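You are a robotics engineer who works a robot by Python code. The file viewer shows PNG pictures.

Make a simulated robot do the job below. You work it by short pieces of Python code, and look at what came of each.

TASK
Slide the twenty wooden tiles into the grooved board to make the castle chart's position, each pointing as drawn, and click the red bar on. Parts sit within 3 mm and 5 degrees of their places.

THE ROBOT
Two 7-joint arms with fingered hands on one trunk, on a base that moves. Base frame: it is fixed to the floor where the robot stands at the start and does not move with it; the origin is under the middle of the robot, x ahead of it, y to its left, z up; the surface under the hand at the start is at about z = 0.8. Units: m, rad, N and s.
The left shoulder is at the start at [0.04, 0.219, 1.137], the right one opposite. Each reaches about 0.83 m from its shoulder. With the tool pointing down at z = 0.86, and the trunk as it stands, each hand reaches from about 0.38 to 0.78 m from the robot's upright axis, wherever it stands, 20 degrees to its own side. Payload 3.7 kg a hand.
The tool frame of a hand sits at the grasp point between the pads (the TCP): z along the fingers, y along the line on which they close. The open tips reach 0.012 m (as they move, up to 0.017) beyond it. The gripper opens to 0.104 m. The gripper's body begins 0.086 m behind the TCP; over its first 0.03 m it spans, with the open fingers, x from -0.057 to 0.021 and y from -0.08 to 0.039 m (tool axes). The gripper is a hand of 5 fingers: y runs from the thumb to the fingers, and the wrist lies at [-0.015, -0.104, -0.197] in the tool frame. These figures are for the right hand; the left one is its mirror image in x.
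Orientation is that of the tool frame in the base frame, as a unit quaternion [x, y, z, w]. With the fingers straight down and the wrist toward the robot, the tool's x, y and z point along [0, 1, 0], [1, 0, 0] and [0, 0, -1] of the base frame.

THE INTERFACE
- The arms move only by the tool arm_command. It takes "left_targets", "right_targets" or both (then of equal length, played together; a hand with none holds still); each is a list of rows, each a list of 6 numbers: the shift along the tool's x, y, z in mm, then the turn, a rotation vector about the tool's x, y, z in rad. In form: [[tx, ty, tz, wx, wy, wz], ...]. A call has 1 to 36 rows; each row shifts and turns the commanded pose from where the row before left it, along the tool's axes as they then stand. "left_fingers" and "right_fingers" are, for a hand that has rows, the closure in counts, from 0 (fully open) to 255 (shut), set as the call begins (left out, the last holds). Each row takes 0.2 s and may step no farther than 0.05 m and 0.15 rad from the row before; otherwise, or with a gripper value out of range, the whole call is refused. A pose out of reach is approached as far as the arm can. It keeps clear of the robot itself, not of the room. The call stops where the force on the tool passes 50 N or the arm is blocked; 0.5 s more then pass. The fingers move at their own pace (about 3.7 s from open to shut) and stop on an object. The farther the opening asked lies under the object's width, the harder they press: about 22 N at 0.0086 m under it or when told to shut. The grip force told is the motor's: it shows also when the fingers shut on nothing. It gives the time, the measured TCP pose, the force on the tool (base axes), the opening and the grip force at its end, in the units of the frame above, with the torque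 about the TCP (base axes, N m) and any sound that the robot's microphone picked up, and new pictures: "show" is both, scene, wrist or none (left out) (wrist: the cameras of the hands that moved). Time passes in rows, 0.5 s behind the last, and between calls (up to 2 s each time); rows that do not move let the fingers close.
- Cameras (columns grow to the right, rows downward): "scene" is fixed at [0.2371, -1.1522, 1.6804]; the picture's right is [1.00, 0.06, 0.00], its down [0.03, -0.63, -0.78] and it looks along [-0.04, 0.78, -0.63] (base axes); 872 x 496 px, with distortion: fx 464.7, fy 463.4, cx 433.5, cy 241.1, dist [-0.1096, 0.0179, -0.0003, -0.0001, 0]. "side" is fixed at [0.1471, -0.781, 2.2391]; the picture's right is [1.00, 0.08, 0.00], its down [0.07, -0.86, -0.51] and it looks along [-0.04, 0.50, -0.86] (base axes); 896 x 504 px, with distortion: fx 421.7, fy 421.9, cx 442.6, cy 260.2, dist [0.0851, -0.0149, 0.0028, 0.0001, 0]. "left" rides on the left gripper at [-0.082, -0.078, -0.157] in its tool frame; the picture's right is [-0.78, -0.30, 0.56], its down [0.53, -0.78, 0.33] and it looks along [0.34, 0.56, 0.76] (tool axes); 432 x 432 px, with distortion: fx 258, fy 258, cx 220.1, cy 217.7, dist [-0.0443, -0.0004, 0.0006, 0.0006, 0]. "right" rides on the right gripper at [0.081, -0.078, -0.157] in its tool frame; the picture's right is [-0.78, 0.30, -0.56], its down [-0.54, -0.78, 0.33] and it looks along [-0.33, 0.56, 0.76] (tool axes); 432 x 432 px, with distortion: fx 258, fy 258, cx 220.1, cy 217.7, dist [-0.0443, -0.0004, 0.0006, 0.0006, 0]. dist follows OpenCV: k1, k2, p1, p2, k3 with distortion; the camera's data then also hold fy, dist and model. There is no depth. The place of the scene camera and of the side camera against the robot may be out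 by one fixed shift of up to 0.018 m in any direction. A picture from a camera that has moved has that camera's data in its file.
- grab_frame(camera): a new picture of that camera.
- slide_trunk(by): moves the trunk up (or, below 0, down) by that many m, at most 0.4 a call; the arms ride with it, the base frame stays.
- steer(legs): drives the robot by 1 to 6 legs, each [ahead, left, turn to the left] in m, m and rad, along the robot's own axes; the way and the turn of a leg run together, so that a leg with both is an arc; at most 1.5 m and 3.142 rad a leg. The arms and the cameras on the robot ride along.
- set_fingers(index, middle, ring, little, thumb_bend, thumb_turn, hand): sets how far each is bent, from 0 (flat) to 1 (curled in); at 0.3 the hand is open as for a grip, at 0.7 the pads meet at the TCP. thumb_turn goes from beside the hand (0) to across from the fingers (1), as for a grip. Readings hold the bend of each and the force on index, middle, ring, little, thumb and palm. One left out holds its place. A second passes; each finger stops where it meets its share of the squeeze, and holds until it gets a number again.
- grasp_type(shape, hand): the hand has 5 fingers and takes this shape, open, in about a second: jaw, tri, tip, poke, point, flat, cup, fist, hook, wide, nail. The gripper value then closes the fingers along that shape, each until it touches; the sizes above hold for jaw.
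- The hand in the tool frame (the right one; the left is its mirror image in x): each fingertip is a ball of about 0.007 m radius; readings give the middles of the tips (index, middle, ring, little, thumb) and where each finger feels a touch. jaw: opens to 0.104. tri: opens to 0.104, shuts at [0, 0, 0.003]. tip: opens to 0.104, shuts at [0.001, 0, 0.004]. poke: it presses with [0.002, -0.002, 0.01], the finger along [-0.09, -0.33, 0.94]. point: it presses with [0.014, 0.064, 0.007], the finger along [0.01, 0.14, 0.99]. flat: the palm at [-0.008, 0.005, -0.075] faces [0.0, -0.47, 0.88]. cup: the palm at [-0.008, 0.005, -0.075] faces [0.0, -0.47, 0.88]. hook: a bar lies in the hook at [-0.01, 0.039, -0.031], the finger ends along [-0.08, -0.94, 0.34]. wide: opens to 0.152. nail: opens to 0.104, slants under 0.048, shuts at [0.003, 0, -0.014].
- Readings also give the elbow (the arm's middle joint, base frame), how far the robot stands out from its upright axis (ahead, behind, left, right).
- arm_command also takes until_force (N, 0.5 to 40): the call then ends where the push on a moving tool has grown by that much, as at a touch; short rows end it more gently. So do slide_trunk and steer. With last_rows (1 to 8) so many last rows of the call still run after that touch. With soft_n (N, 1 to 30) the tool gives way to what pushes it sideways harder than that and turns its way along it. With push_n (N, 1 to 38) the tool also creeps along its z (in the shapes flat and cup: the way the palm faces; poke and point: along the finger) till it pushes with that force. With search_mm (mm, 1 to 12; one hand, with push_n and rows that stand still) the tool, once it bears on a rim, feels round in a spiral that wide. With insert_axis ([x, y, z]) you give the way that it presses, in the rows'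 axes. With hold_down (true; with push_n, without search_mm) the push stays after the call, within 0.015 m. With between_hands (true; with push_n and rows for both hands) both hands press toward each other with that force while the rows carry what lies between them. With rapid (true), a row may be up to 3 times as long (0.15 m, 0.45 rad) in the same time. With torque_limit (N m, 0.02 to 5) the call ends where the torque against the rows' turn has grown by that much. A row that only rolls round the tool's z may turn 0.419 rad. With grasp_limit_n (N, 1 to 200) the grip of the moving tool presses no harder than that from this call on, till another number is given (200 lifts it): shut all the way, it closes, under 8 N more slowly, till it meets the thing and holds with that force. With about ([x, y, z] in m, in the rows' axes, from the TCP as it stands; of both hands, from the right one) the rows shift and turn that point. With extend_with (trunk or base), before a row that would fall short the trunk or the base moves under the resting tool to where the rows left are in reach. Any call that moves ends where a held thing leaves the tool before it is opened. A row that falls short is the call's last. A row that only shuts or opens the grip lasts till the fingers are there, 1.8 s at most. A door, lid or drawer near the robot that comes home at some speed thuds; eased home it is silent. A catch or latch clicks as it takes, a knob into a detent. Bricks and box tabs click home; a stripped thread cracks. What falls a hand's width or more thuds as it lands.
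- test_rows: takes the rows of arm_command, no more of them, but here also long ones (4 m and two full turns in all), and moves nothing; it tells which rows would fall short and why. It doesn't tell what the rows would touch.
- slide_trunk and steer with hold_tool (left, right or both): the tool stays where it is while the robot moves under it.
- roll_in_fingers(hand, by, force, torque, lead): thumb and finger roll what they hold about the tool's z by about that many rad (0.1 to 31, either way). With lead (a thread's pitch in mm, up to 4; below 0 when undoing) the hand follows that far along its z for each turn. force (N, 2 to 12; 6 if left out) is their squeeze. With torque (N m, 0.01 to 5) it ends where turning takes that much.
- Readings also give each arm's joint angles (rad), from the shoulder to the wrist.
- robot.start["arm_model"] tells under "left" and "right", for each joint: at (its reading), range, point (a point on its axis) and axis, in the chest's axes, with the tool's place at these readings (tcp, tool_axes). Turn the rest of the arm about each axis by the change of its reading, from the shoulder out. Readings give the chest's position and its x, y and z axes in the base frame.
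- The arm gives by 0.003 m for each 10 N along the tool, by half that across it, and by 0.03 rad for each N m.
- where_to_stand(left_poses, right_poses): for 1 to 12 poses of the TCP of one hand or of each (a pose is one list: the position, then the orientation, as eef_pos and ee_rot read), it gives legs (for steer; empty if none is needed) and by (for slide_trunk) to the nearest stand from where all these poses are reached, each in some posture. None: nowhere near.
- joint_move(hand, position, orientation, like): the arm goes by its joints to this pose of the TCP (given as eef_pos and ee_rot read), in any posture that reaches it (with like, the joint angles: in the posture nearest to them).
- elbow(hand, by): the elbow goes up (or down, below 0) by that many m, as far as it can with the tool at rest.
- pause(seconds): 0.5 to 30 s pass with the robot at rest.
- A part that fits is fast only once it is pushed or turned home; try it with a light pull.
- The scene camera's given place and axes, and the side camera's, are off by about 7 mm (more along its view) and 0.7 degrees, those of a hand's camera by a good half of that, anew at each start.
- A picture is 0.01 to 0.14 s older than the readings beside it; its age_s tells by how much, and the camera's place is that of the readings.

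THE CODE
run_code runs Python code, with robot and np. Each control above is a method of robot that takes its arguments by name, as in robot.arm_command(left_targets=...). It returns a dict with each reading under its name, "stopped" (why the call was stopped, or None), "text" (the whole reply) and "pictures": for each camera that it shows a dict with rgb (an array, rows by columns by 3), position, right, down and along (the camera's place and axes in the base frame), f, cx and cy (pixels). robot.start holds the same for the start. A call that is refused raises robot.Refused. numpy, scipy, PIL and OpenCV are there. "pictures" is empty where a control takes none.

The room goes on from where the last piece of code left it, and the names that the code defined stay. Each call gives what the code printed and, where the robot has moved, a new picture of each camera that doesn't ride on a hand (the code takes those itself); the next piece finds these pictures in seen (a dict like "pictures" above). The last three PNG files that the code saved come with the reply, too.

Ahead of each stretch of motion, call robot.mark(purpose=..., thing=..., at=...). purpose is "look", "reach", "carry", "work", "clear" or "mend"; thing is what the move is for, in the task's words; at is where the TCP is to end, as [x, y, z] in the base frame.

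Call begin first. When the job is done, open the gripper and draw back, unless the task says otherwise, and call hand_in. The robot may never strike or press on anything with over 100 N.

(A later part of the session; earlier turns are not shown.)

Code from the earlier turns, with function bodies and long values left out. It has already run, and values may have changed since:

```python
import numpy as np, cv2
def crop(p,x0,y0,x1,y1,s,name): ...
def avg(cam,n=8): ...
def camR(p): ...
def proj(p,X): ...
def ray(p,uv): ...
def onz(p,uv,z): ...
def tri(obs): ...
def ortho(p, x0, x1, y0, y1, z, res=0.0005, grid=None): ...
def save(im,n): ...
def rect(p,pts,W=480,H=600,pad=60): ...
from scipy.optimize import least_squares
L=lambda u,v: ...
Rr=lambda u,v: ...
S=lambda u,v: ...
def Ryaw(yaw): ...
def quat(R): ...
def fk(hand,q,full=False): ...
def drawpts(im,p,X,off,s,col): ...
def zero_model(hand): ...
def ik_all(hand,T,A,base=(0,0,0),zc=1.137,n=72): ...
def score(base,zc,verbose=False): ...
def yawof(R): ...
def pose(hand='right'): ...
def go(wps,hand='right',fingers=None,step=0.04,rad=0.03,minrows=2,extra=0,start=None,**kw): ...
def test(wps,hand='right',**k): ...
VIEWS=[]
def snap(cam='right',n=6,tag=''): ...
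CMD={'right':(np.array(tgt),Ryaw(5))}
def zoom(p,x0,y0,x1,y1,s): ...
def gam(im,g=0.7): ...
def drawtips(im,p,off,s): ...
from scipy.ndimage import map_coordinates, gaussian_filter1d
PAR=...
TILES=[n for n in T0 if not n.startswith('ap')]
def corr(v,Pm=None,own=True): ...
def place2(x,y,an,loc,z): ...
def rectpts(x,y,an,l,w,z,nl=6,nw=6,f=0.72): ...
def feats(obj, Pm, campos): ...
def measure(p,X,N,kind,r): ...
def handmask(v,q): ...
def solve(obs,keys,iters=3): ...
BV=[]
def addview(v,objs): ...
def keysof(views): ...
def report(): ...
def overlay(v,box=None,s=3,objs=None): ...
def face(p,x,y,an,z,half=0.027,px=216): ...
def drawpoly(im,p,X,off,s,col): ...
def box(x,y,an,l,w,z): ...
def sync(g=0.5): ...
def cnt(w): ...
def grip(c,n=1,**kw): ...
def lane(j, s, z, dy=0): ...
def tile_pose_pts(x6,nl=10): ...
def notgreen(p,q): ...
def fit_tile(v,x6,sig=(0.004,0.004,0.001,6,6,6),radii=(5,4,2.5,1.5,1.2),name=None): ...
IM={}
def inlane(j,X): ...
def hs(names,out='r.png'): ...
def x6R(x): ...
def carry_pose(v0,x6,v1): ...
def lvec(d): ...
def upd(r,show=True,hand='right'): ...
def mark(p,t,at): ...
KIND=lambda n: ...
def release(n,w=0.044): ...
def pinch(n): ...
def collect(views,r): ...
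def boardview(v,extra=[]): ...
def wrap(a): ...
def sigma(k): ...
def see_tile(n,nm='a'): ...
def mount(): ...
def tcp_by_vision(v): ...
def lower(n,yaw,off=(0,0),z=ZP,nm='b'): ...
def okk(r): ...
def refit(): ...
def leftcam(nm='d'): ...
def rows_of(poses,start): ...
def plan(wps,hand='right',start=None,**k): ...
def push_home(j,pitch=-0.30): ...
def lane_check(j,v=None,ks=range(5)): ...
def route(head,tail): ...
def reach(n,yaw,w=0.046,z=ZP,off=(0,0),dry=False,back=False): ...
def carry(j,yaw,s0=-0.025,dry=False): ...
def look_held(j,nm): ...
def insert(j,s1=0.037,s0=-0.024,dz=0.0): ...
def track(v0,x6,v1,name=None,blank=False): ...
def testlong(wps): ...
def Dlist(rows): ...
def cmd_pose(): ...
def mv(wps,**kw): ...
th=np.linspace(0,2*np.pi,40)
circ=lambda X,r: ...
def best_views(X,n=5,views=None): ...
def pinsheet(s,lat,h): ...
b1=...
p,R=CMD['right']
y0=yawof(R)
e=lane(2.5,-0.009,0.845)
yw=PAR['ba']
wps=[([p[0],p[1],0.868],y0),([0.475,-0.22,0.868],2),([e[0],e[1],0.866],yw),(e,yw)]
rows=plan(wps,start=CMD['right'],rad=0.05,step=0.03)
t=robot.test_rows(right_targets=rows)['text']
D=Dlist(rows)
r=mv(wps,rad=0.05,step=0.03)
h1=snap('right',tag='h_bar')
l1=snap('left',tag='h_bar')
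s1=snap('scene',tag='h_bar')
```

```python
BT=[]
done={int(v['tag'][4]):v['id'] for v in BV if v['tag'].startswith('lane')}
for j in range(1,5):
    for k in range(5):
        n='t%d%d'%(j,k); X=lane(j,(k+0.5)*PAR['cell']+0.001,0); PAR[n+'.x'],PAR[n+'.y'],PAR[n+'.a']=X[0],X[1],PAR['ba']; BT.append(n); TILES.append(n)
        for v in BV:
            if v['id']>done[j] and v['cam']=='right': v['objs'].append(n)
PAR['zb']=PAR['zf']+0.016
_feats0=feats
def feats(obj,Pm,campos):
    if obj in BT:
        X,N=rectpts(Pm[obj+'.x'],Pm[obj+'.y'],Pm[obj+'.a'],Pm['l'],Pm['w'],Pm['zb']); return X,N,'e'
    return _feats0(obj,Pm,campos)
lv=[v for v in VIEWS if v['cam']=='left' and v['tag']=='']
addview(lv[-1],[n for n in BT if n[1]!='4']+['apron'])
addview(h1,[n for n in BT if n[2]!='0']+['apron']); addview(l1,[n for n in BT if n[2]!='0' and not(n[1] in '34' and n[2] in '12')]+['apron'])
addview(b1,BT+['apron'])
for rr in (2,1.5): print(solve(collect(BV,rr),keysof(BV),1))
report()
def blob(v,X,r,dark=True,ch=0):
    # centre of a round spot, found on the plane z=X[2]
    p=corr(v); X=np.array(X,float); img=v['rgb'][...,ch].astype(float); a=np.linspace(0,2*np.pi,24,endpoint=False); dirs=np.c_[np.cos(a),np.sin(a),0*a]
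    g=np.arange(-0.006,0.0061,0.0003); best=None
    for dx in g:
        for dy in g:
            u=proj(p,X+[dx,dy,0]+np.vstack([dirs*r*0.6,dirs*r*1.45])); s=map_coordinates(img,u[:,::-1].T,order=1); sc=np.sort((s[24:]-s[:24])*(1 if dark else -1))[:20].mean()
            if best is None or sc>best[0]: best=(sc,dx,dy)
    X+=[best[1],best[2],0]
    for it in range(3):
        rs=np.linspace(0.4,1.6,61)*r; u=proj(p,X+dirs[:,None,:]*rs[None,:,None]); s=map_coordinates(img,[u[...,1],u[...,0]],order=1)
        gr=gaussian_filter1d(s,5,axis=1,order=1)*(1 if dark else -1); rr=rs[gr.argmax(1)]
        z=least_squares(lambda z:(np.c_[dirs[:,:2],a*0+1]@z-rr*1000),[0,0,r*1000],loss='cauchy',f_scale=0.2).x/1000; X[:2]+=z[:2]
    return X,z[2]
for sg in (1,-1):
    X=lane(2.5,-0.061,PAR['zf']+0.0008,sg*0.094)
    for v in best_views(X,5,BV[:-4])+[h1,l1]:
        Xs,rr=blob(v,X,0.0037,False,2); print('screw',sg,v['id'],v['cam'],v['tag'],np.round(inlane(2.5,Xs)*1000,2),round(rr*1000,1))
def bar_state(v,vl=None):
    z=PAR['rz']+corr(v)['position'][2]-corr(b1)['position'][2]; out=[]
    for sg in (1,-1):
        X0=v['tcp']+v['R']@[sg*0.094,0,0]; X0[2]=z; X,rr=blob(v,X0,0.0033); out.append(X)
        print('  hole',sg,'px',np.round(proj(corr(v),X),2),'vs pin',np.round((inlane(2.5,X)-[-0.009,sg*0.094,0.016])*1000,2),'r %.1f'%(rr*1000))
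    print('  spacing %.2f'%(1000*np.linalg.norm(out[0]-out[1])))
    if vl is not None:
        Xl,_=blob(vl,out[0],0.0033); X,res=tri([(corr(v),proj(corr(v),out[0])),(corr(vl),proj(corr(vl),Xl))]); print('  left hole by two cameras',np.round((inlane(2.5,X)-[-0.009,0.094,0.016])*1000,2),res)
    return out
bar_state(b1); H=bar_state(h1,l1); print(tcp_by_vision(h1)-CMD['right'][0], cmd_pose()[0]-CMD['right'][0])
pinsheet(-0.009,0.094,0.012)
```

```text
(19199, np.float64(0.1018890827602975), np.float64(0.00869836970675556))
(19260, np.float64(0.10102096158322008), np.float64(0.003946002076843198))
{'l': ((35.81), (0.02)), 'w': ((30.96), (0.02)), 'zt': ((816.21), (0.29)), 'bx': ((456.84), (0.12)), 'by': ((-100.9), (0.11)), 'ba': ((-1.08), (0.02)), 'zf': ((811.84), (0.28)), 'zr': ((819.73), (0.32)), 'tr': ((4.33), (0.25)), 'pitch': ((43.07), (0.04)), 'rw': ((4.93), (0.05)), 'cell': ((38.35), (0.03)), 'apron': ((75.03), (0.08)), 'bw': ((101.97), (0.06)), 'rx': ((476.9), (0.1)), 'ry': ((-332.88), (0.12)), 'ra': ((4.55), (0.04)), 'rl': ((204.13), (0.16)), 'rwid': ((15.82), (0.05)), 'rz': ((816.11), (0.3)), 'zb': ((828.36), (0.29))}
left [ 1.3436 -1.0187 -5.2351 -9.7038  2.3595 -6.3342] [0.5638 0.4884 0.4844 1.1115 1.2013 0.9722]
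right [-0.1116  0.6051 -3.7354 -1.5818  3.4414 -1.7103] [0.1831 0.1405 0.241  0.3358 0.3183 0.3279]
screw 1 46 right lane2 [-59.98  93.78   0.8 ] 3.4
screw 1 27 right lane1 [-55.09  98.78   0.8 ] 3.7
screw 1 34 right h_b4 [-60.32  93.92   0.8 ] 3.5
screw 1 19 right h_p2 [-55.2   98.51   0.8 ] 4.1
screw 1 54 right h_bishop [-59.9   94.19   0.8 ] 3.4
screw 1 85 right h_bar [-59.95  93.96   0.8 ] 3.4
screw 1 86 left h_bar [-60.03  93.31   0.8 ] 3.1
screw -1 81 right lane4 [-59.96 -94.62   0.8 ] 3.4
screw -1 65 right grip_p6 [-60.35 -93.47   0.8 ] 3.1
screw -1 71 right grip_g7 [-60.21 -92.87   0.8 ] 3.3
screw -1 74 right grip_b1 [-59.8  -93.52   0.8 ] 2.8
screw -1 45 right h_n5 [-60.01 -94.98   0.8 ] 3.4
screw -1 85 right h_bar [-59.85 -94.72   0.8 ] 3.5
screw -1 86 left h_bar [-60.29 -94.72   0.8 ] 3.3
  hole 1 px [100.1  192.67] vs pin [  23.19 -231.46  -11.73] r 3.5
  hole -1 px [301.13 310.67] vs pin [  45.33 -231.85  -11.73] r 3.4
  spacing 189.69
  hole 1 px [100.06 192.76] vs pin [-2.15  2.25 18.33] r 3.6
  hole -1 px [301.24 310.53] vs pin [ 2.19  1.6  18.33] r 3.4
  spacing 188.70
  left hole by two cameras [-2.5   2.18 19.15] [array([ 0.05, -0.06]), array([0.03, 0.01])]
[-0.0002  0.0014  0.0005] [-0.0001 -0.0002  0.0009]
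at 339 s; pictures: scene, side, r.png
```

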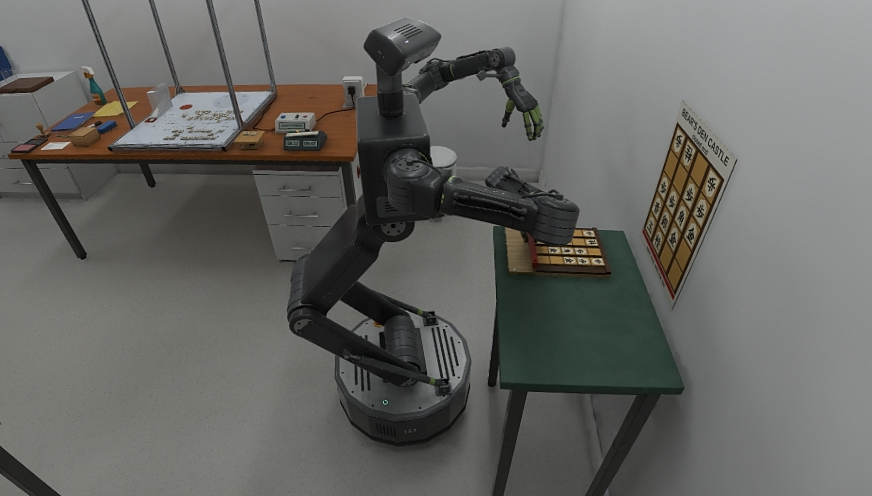

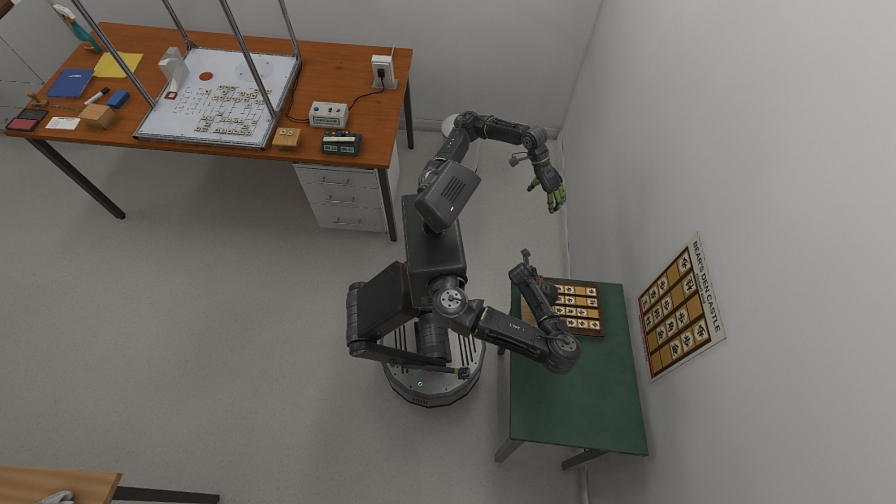

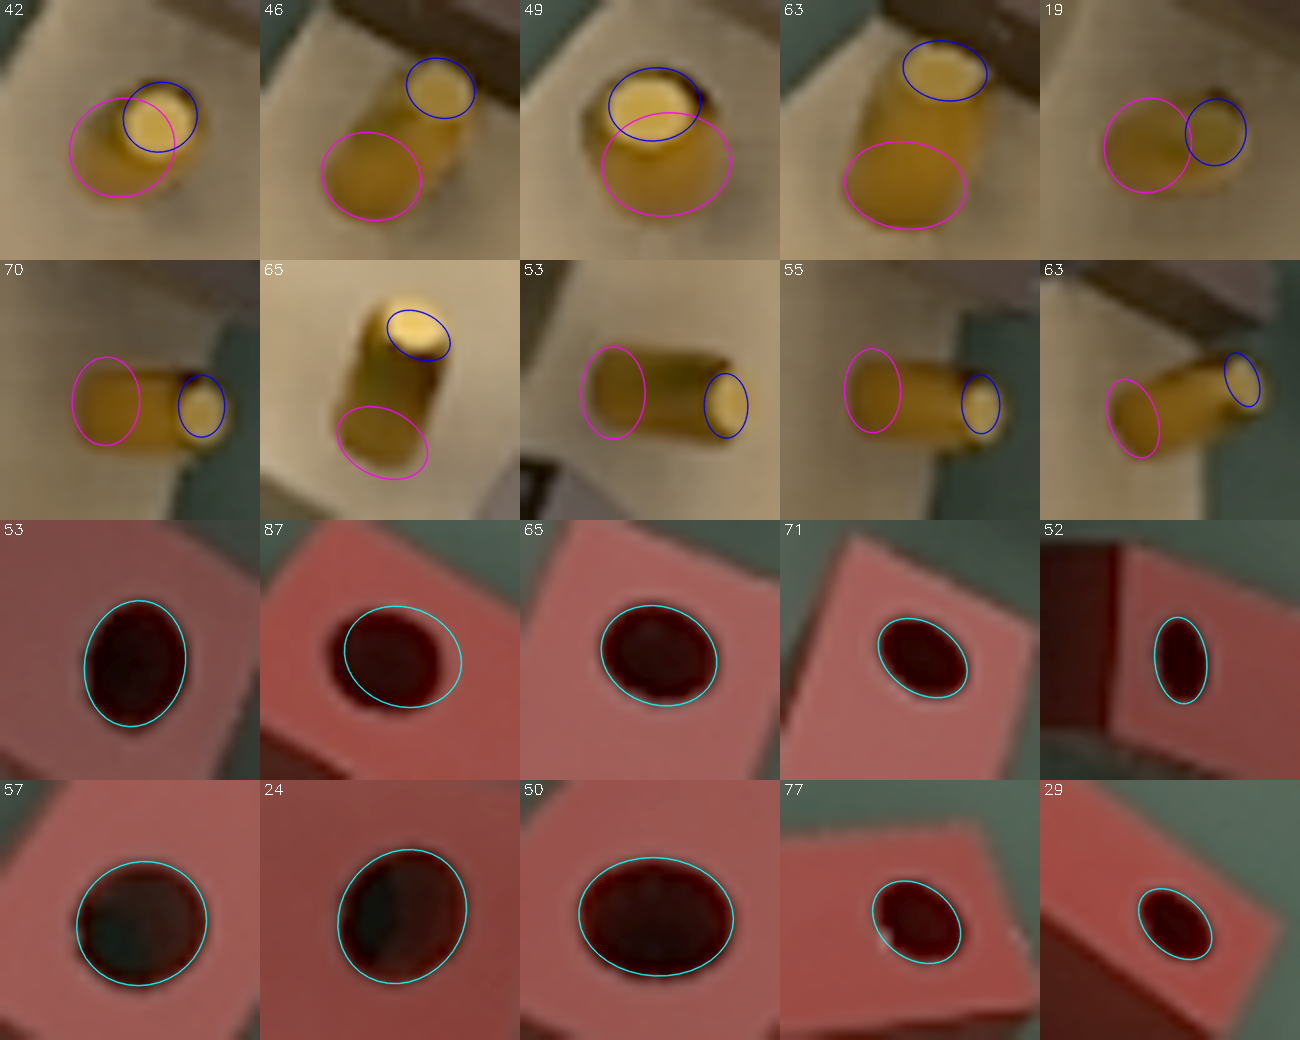

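```python
def bar_look(tag):
    v=snap('right',tag=tag); vl=snap('left',tag=tag)
    addview(v,[n for n in BT if n[2]!='0']+['apron']); addview(vl,[n for n in BT if n[2]!='0' and not(n[1] in '34' and n[2] in '12')]+['apron'])
    for w in (v,vl):
        for rr in (2.5,1.5): solve(collect([w],rr),['v%d.%d'%(w['id'],k) for k in range(6)],1)
    return v,vl
p,R=CMD['right']; yw=yawof(R)-1.3
e=p+lvec([0.0001,-0.0018,-0.005])
r=mv([(e,yw)],step=0.004,until_force=3,extra=1)
v,vl=bar_look('bar2'); H=bar_state(v,vl)
IM['a']=gam(zoom(vl,260,50,390,190,5)); IM['b']=gam(zoom(v,60,150,320,350,3)); hs('ab')
```

```text
t=340.8 stop: None pos [0.4477, -0.1031, 0.8422] yaw -2.3 F [-0.8, -0.1, -0.4] w 0.0126 ff [12.6, 0.0, 0.0, 0.0, 12.6, 0.1]
    {'right_touch': [[0.001, 0.008, 0.0042], None, None, None, [-0.0003, -0.0082, 0.0035]]}
    err mm [-0.2 -0.5  2.2] deg [ 0.08 -0.08  0.09] q [1.532, 0.583, -1.908, 2.292, 0.717, -1.613, 2.047] chest z 1.1317
    tips [[0.4, 11.8, 3.7], [0.1, -12.7, 3.2]]
  hole 1 px [101.35 190.42] vs pin [ 2.11 -0.77 14.39] r 3.5
  hole -1 px [300.88 311.87] vs pin [-0.9  -1.82 14.39] r 3.4
  spacing 189.08
  left hole by two cameras [ 1.75 -0.77 14.66] [array([-0.21,  0.24]), array([-0.12, -0.04])]
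at 341 s; pictures: scene, side, r.png
```

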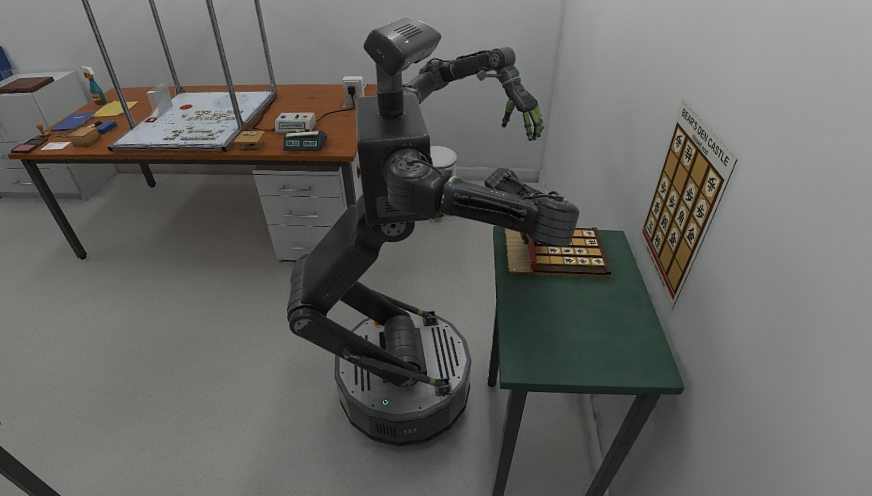

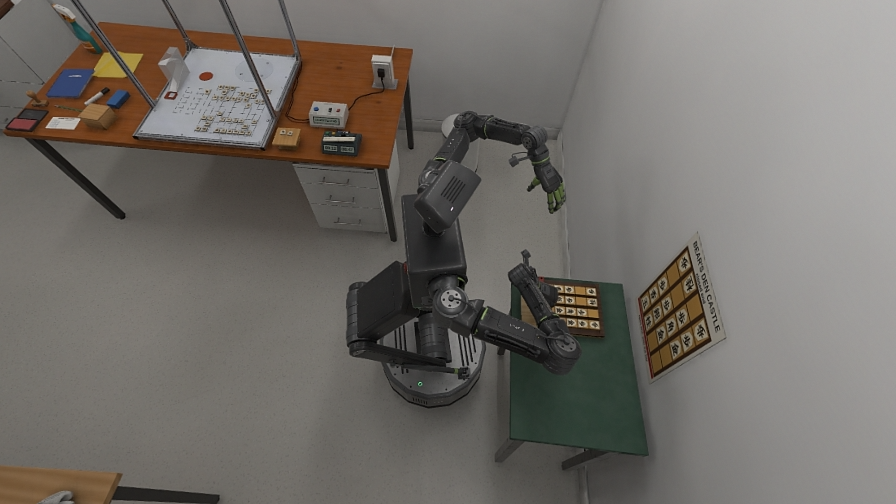

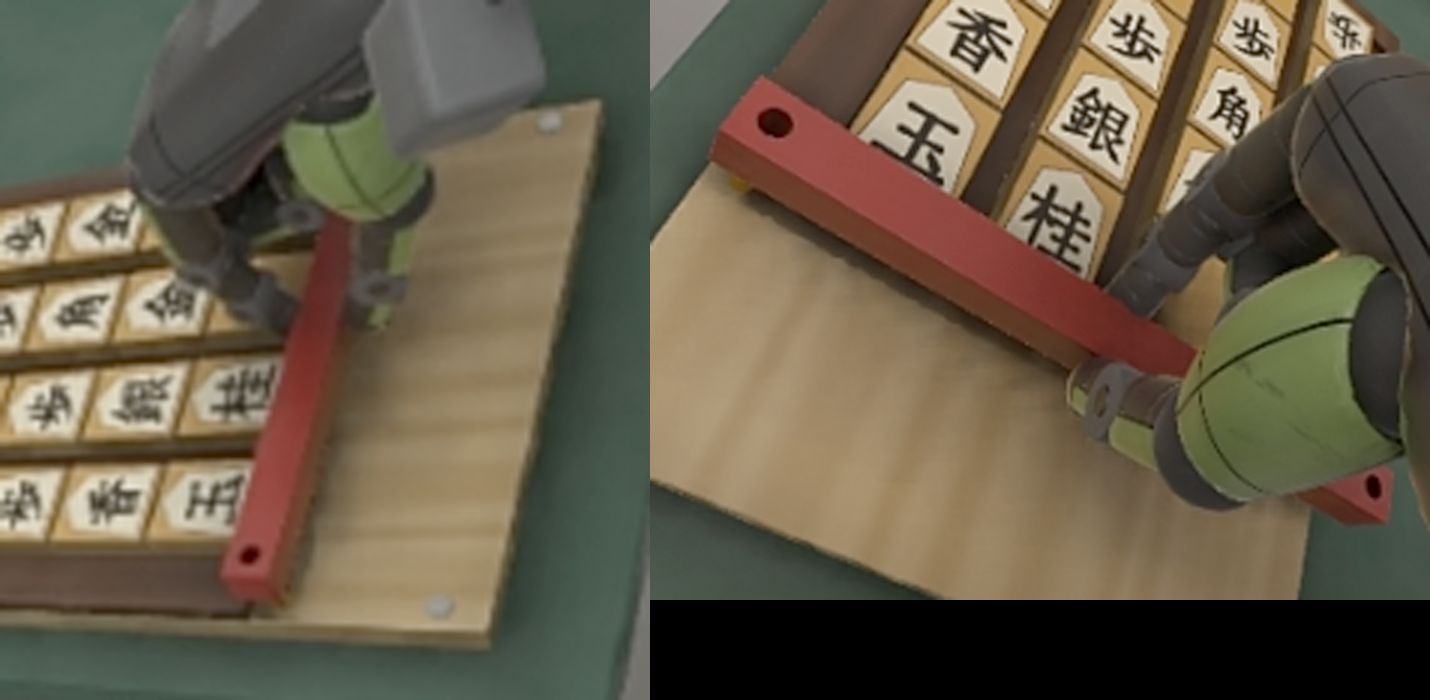

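```python
p,R=CMD['right']; yw=yawof(R)+0.85
e=p+lvec([-0.0005,0.0006,-0.0008])
r=mv([(e,yw)],step=0.004,until_force=3)
v,vl=bar_look('bar3'); H=bar_state(v,vl)
dl=inlane(2.5,H[0])-[-0.009,0.094,0.016]; dr=inlane(2.5,H[1])-[-0.009,-0.094-0.0008,0.016]
if max(np.linalg.norm(dl[:2]),np.linalg.norm(dr[:2]))<0.0012:
    m=(dl+dr)/2; e=CMD['right'][0]+lvec([-0.5*m[0],-0.5*m[1],0.008-m[2]])
    mark('work','red bar',e)
    r=mv([(e,yw)],step=0.0015,until_force=3.5)
    v,vl=bar_look('bar4'); H=bar_state(v,vl)
IM['a']=gam(zoom(vl,260,50,390,190,5)); IM['b']=gam(zoom(v,60,150,320,350,3)); hs('ab')
```

```text
t=341.6 stop: None pos [0.4475, -0.1029, 0.8418] yaw -1.5 F [-1.2, 1.1, 0.0] w 0.0126 ff [12.5, 0.1, 0.0, 0.1, 12.5, 0.1]
    {'right_touch': [[0.0005, 0.0079, 0.0039], None, None, None, [-0.0004, -0.0078, 0.0029]]}
    err mm [ 0.1 -0.9  2.6] deg [-0.16  0.16  0.05] q [1.532, 0.588, -1.913, 2.293, 0.71, -1.6, 2.033] chest z 1.1317
    tips [[0.4, 11.8, 3.7], [0.1, -12.7, 3.2]]
  hole 1 px [101.34 190.44] vs pin [ 0.15 -1.34 12.98] r 3.5
  hole -1 px [300.91 311.88] vs pin [ 0.1  -2.8  12.98] r 3.4
  spacing 189.47
  left hole by two cameras [ 0.09 -1.33 13.  ] [array([-0.05,  0.06]), array([-0.03, -0.01])]
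at 342 s; pictures: scene, side, r.png
```

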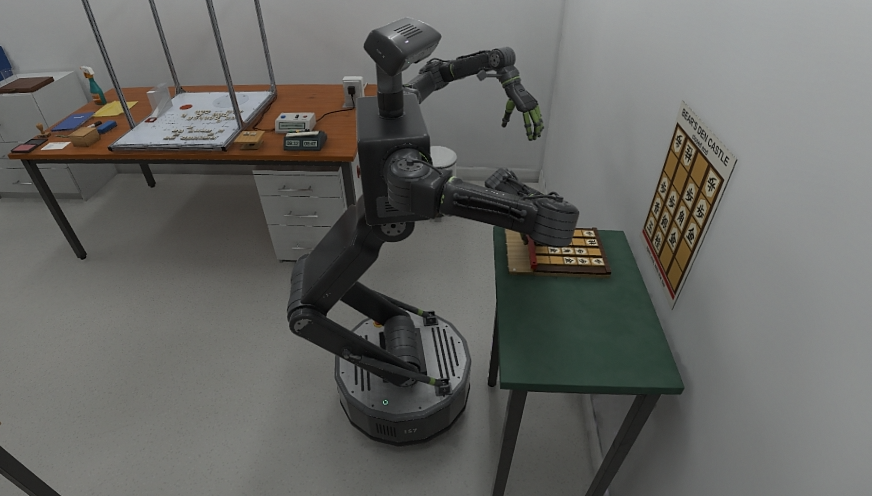

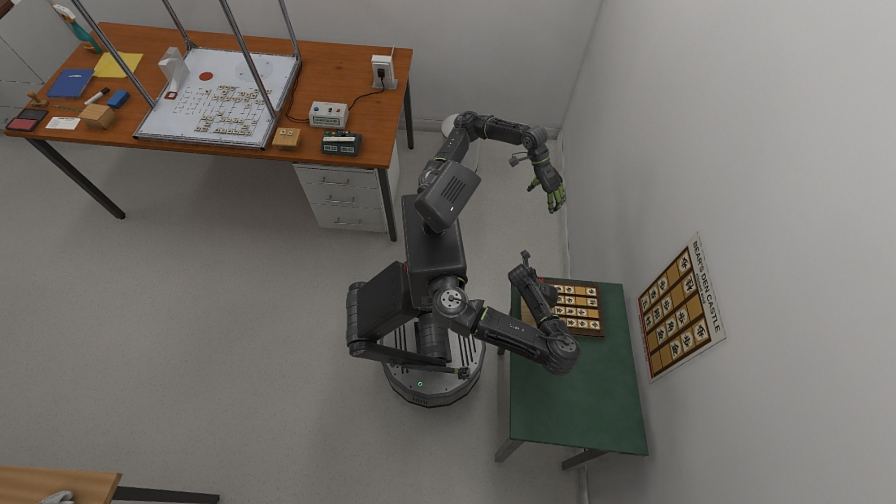

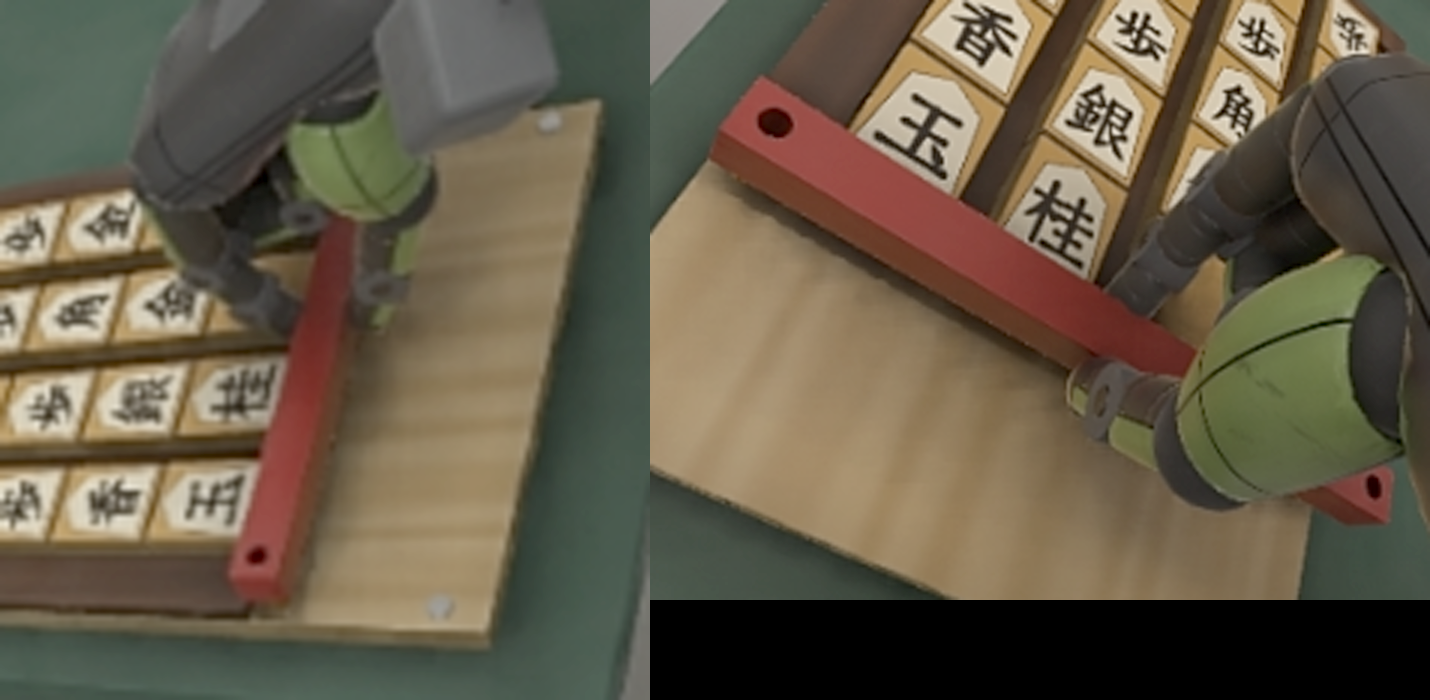

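```python
p,R=CMD['right']
e1=p+lvec([0,0.0011,0]); e2=e1+[0,0,-0.0055]
mark('work','red bar',e2)
r=mv([(e1,yw),(e2,yw)],step=0.0012,rad=0.0003,until_force=3.5)
v,vl=bar_look('bar4'); H=bar_state(v,vl)
s1=snap('scene'); save(gam(zoom(s1,500,230,570,285,12)),'l.png')
IM['a']=gam(zoom(vl,260,50,390,190,5)); IM['b']=gam(zoom(v,60,150,320,350,3)); hs('ab')
```

```text
t=343.3 stop: None pos [0.4463, -0.1012, 0.8352] yaw -1.5 F [-0.4, -0.1, 0.4] w 0.0126 ff [12.8, 0.0, 0.1, 0.0, 12.6, 0.1]
    {'right_touch': [[0.0015, 0.0073, 0.0035], None, None, None, [0.0001, -0.0083, 0.004]]}
    err mm [-1.1 -0.3  1.5] deg [-0.16  0.    0.05] q [1.518, 0.581, -1.92, 2.285, 0.695, -1.599, 2.04] chest z 1.1317
    tips [[0.4, 11.8, 3.7], [0.1, -12.7, 3.2]]
  hole 1 px [101.24 190.54] vs pin [-0.19  0.09  6.98] r 3.5
  hole -1 px [300.92 311.72] vs pin [ 0.05 -1.4   6.98] r 3.4
  spacing 189.49
  left hole by two cameras [-0.98  0.01  8.18] [array([-0.18,  0.2 ]), array([-0.1 , -0.04])]
at 343 s; pictures: scene, side, l.png, r.png
```

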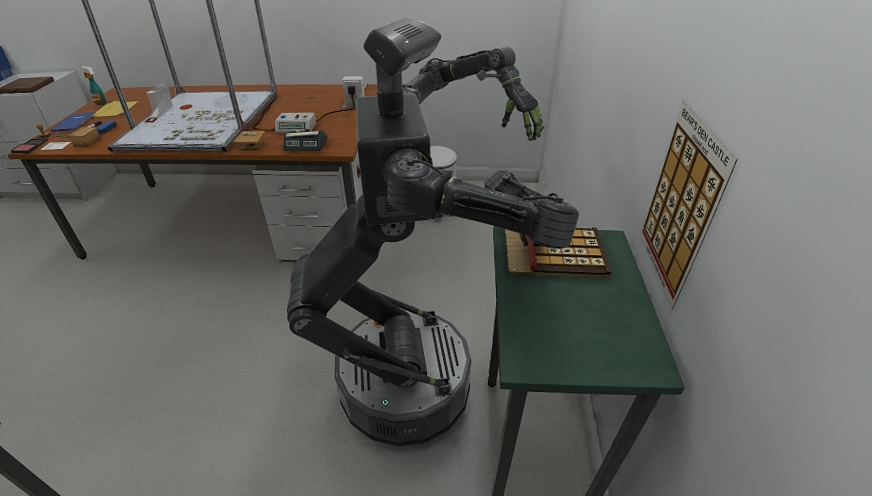

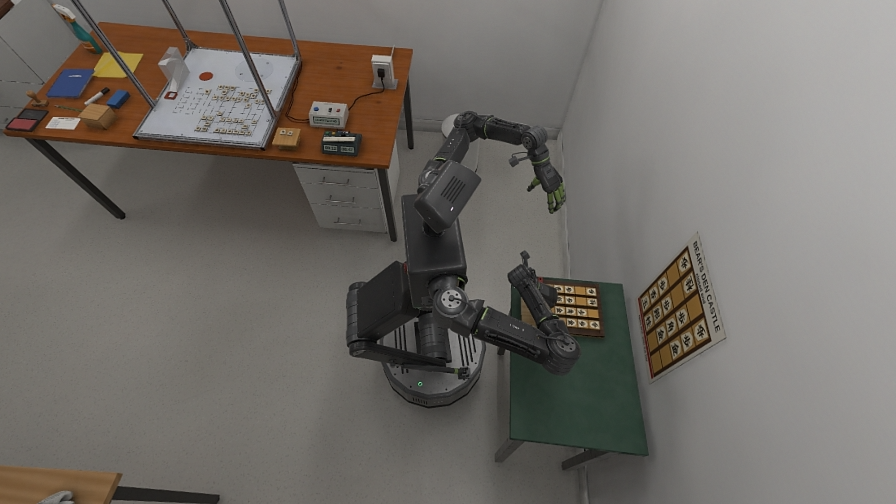

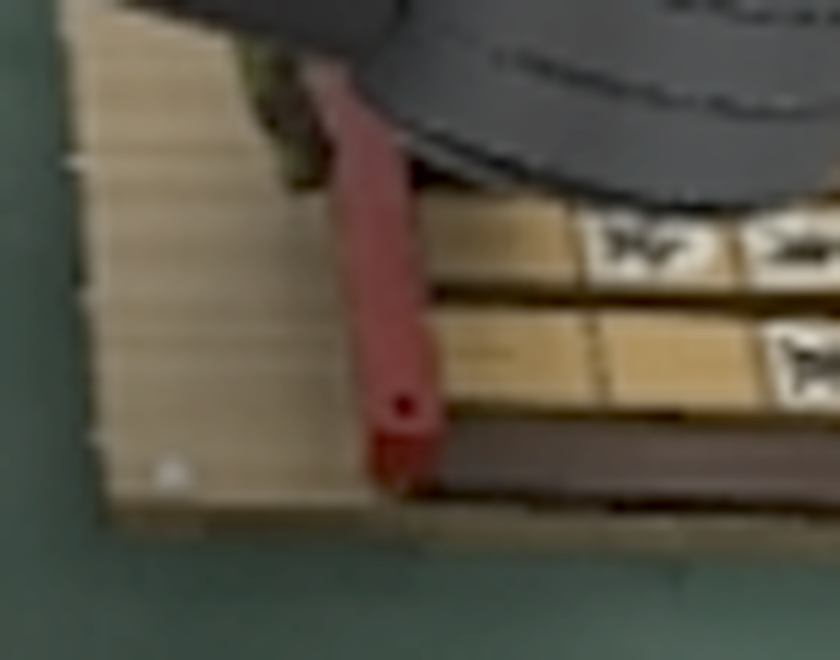

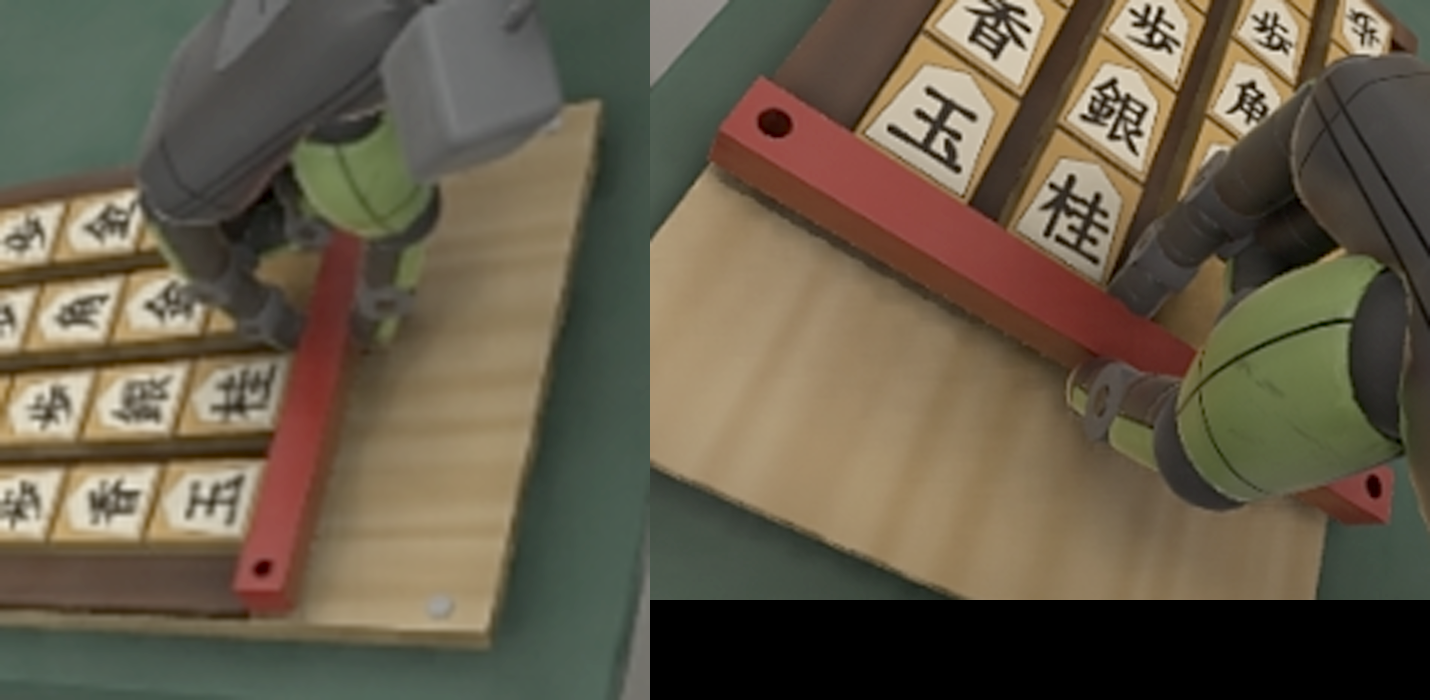

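```python
e=CMD['right'][0]+[0.0003,0,-0.007]
r=mv([(e,yw)],step=0.0012,until_force=2); print(r['text'].split('right_eef_pos')[0][:300])
v,vl=bar_look('bar5'); H=bar_state(v,vl)
IM['a']=gam(zoom(vl,260,50,390,190,5)); IM['b']=gam(zoom(v,60,150,320,350,3)); hs('ab')
```

```text
t=344.8 stop: stopped in row 5 (right hand): the force on the tool changed by as much as was asked; the commanded pose now lies on the row's line, as far along as the tool got pos [0.4471, -0.1004, 0.8327] yaw -1.5 F [0.1, 0.4, 0.6] w 0.013 ff [14.0, 0.0, 0.1, 0.0, 12.8, 0.1]
    {'right_touch': [[0.001, 0.0093, 0.0039], None, None, None, [0.0009, -0.0074, 0.0034]]}
    tips [[0.4, 11.8, 3.7], [0.1, -12.7, 3.2]]
time_s: 344.8
left_eef_pos: [0.4179, 0.1951, 1.046]
left_ee_rot: [0.935, 0.354, 0.0, 0.0]
left_contact_force: [-0.4, -0.2, -0.1]
left_wrist_torque: [-0.01, -0.01, 0.0]
left_width: 0.1037
left_grasp_force: 0.0
left_shape: jaw
left_bend: [0.3, 0.3, 0.3, 0.3, 0.3, 0.97]
left_finger forces: [0.0, 0.0, 0
  hole 1 px [100.99 190.59] vs pin [-0.42  0.58  3.93] r 3.5
  hole -1 px [300.93 311.81] vs pin [-0.03 -1.3   3.93] r 3.4
  spacing 189.88
  left hole by two cameras [-1.32  0.47  5.47] [array([-0.13,  0.14]), array([-0.07, -0.02])]
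at 345 s; pictures: scene, side, r.png
```

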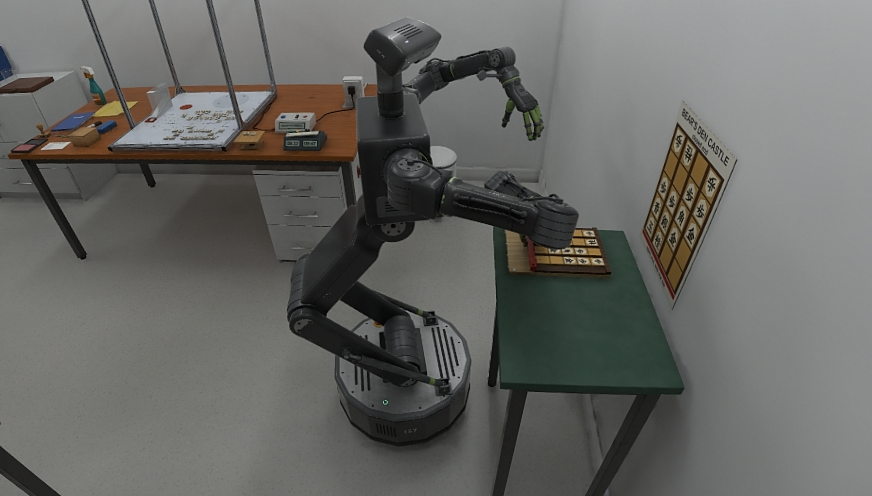

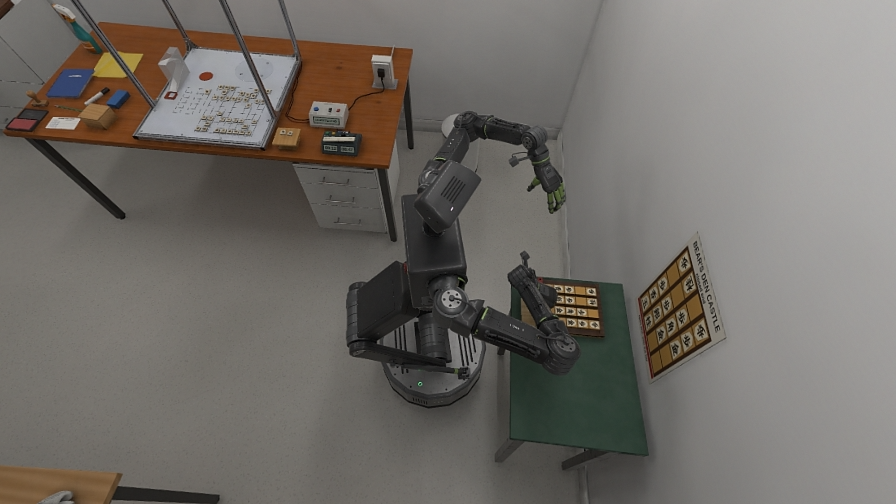

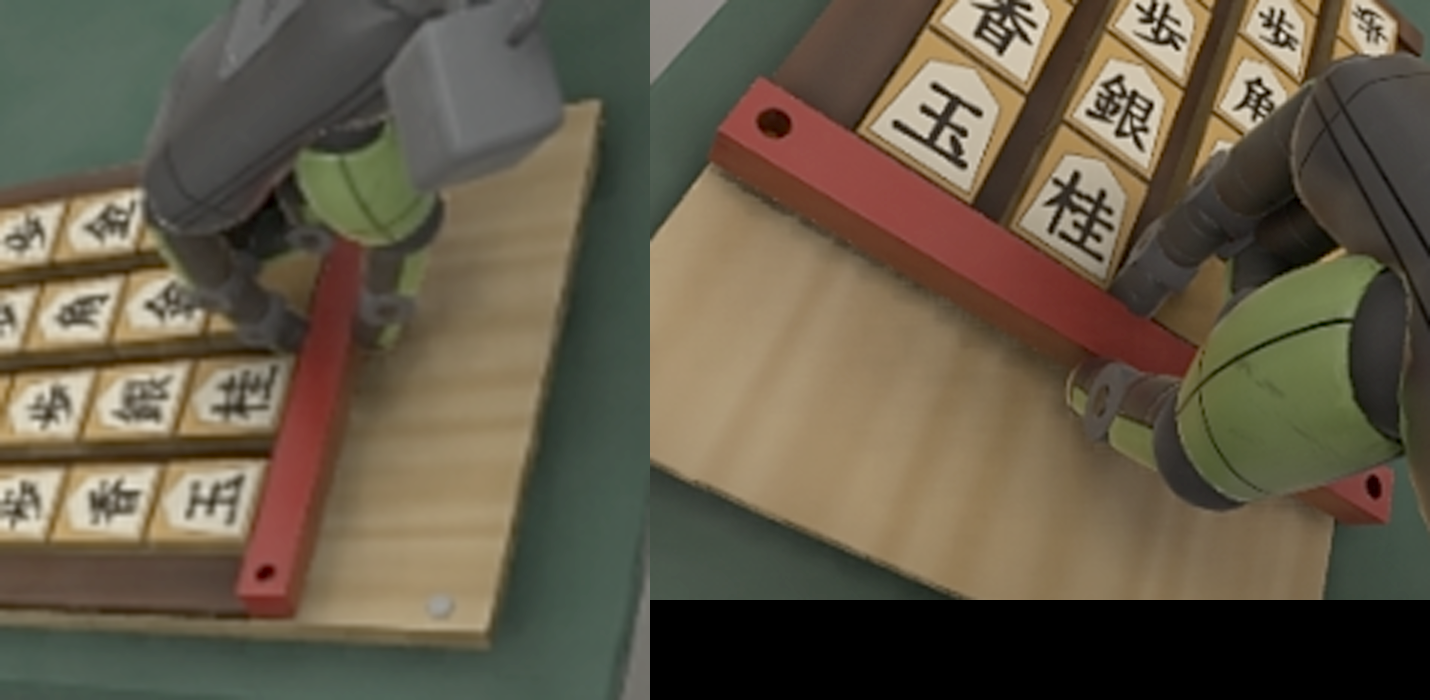

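```python
mark('clear','red bar',CMD['right'][0]); r=grip(cnt(0.022))
v,vl=bar_look('bar6'); H=bar_state(v,vl)
p,R=CMD['right']; yw=PAR['ba']
def over(sg,z): return lane(2.5,-0.009+0.002,z,sg*0.083-0.002)
e=over(1,0.858)
mark('reach','red bar',over(1,0.842))
r=mv([([p[0],p[1],0.858],yw),(e,yw)],rad=0.02)
r=upd(robot.grasp_type(shape='poke',hand='right')); print(r['right_fingertips'])
v=snap('right'); vl=snap('left')
IM['a']=gam(zoom(vl,260,50,390,190,5)); IM['b']=gam(zoom(v,100,150,340,380,3)); hs('ab')
```

```text
t=346.0 stop: None pos [0.4471, -0.1005, 0.8327] yaw -1.5 F [-0.9, 1.4, -0.3] w 0.0208 ff [0.9, 0.0, 0.0, 0.0, 0.1, 0.0]
    {'right_mean force': [-0.28, 0.22, 0.39], 'right_touch': [[-0.0011, 0.017, 0.006], None, None, None, None]}
    tips [[1.0, 16.8, 4.3], [0.2, -16.7, 3.5]]
  hole 1 px [100.3 193.3] vs pin [-2.25 -0.16  3.94] r 3.5
  hole -1 px [297.57 312.84] vs pin [-2.62  2.56  3.94] r 3.0
  spacing 185.29
  left hole by two cameras [-1.05  0.02  1.56] [array([ 0.02, -0.02]), array([0.01, 0.  ])]
t=348.0 stop: None pos [0.4525, -0.0198, 0.8581] yaw -1.0 F [-0.9, -1.1, 0.1] w 0.0232 ff [0.0, 0.0, 0.0, 0.0, 0.0, 0.0]
    err mm [ 1.1 -0.   0.1] deg [-0.16  0.    0.11] q [1.536, 0.325, -1.806, 2.091, 0.836, -1.662, 2.033] chest z 1.1312
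    tips [[0.1, 18.3, 4.6], [-0.2, -19.1, 3.3]]
t=349.6 stop: None pos [0.4525, -0.0199, 0.8582] yaw -1.0 F [-0.4, 0.7, -0.5] w 0.0 ff [0.0, 0.0, 0.1, 0.0, 0.0, 0.1]
[[0.0021, 0.0015, 0.004], [-0.0089, -0.0023, -0.0412], [-0.0252, -0.0069, -0.0487], [-0.0375, -0.008, -0.0571], [0.0116, -0.0004, -0.0359]]
at 350 s; pictures: scene, side, r.png
```

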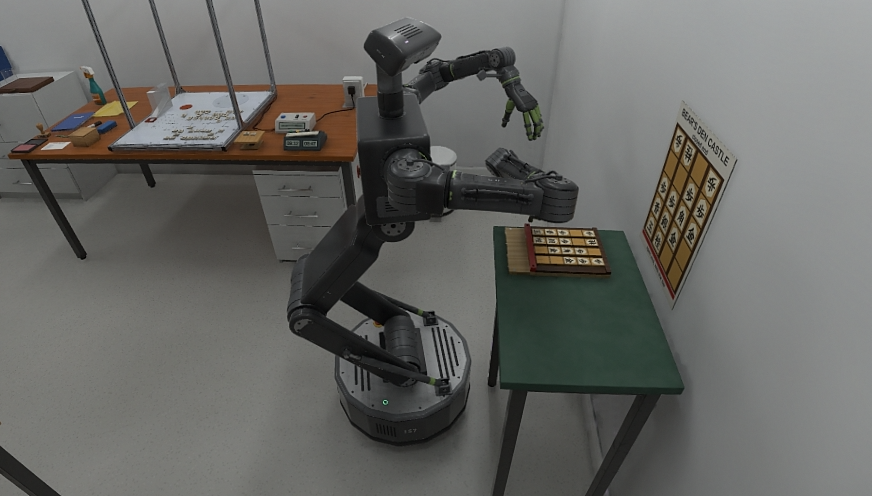

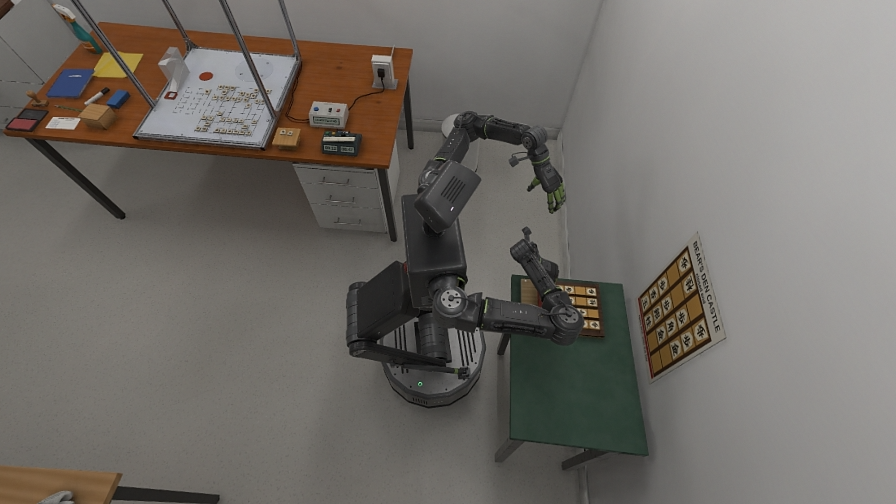

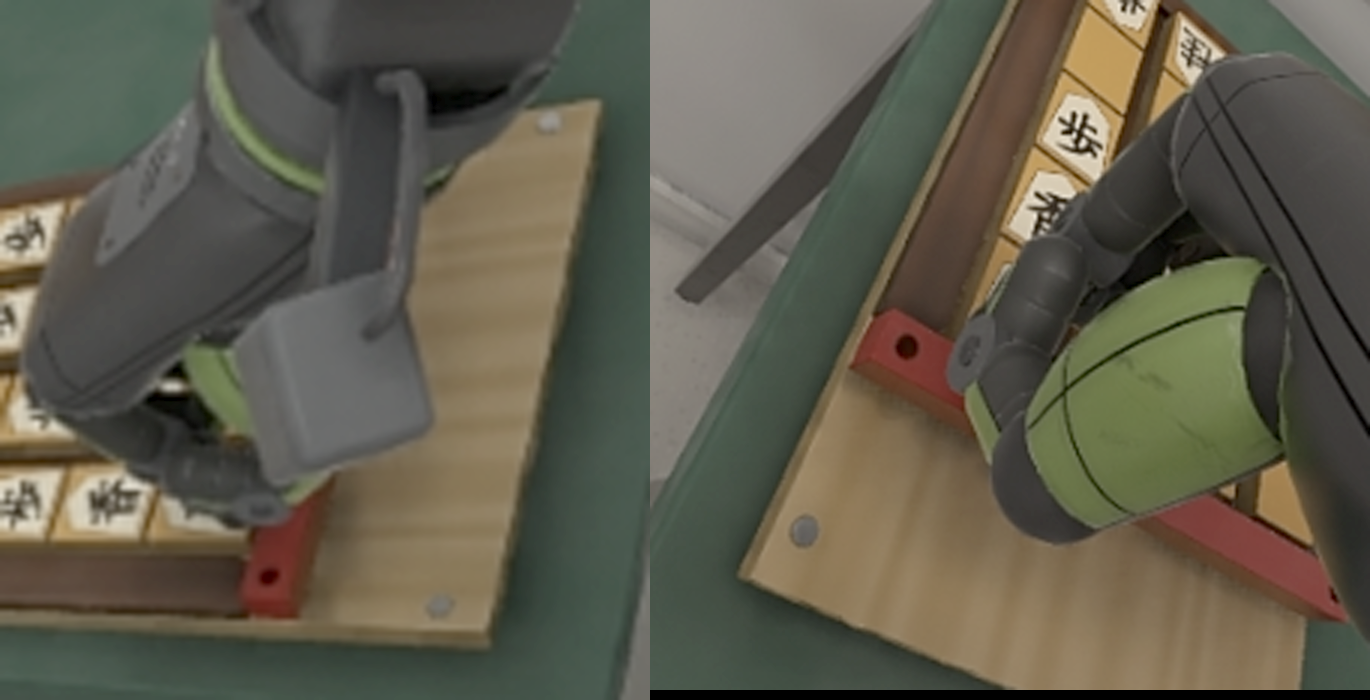

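```python
def press(sg,F=20,via=[]):
    p,R=CMD['right']; top=lane(2.5,-0.0105,0.843,sg*0.084-0.002); yw=PAR['ba']
    rows=plan(via+[(top,yw)],start=CMD['right'],step=0.005,rad=0.01)+[[0,0,1.3,0,0,0]]*13
    mark('work','red bar',top-[0,0,0.006])
    r=upd(robot.arm_command(right_targets=rows,until_force=F)); CMD['right']=cmd_pose(); print('cmd',CMD['right'][0],'tip',r['right_fingertips'][0])
    print([l for l in r['text'].split('\n') if not l.startswith(('left_','right_','chest','stands','robot','trunk'))]); return r
r=press(1)
v,vl=bar_look('bar7')
IM['a']=gam(zoom(vl,260,50,390,190,5)); IM['b']=gam(zoom(v,100,150,340,380,3)); hs('ab')
```

```text
t=353.7 stop: stopped in row 18 (right hand): the force on the tool changed by as much as was asked; the commanded pose now lies on the row's line, as far along as the tool got pos [0.4501, -0.0172, 0.8392] yaw -1.1 F [0.3, 0.6, 3.8] w 0.0 ff [3.9, 0.0, 0.1, 0.1, 0.0, 0.0]
    {'right_touch': [[0.0051, 0.0048, 0.0106], None, None, None, None], 'heard': 'snap'}
cmd [ 0.4482 -0.0189  0.8373] tip [0.0019, 0.0009, 0.0029]
['time_s: 353.7', "right joints allow a turn about the tool's z of: [1.222, -1.396]", 'heard: snap', "stopped in row 18 (right hand): the force on the tool changed by as much as was asked; the commanded pose now lies on the row's line, as far along as the tool got"]
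at 354 s; pictures: scene, side, r.png
```

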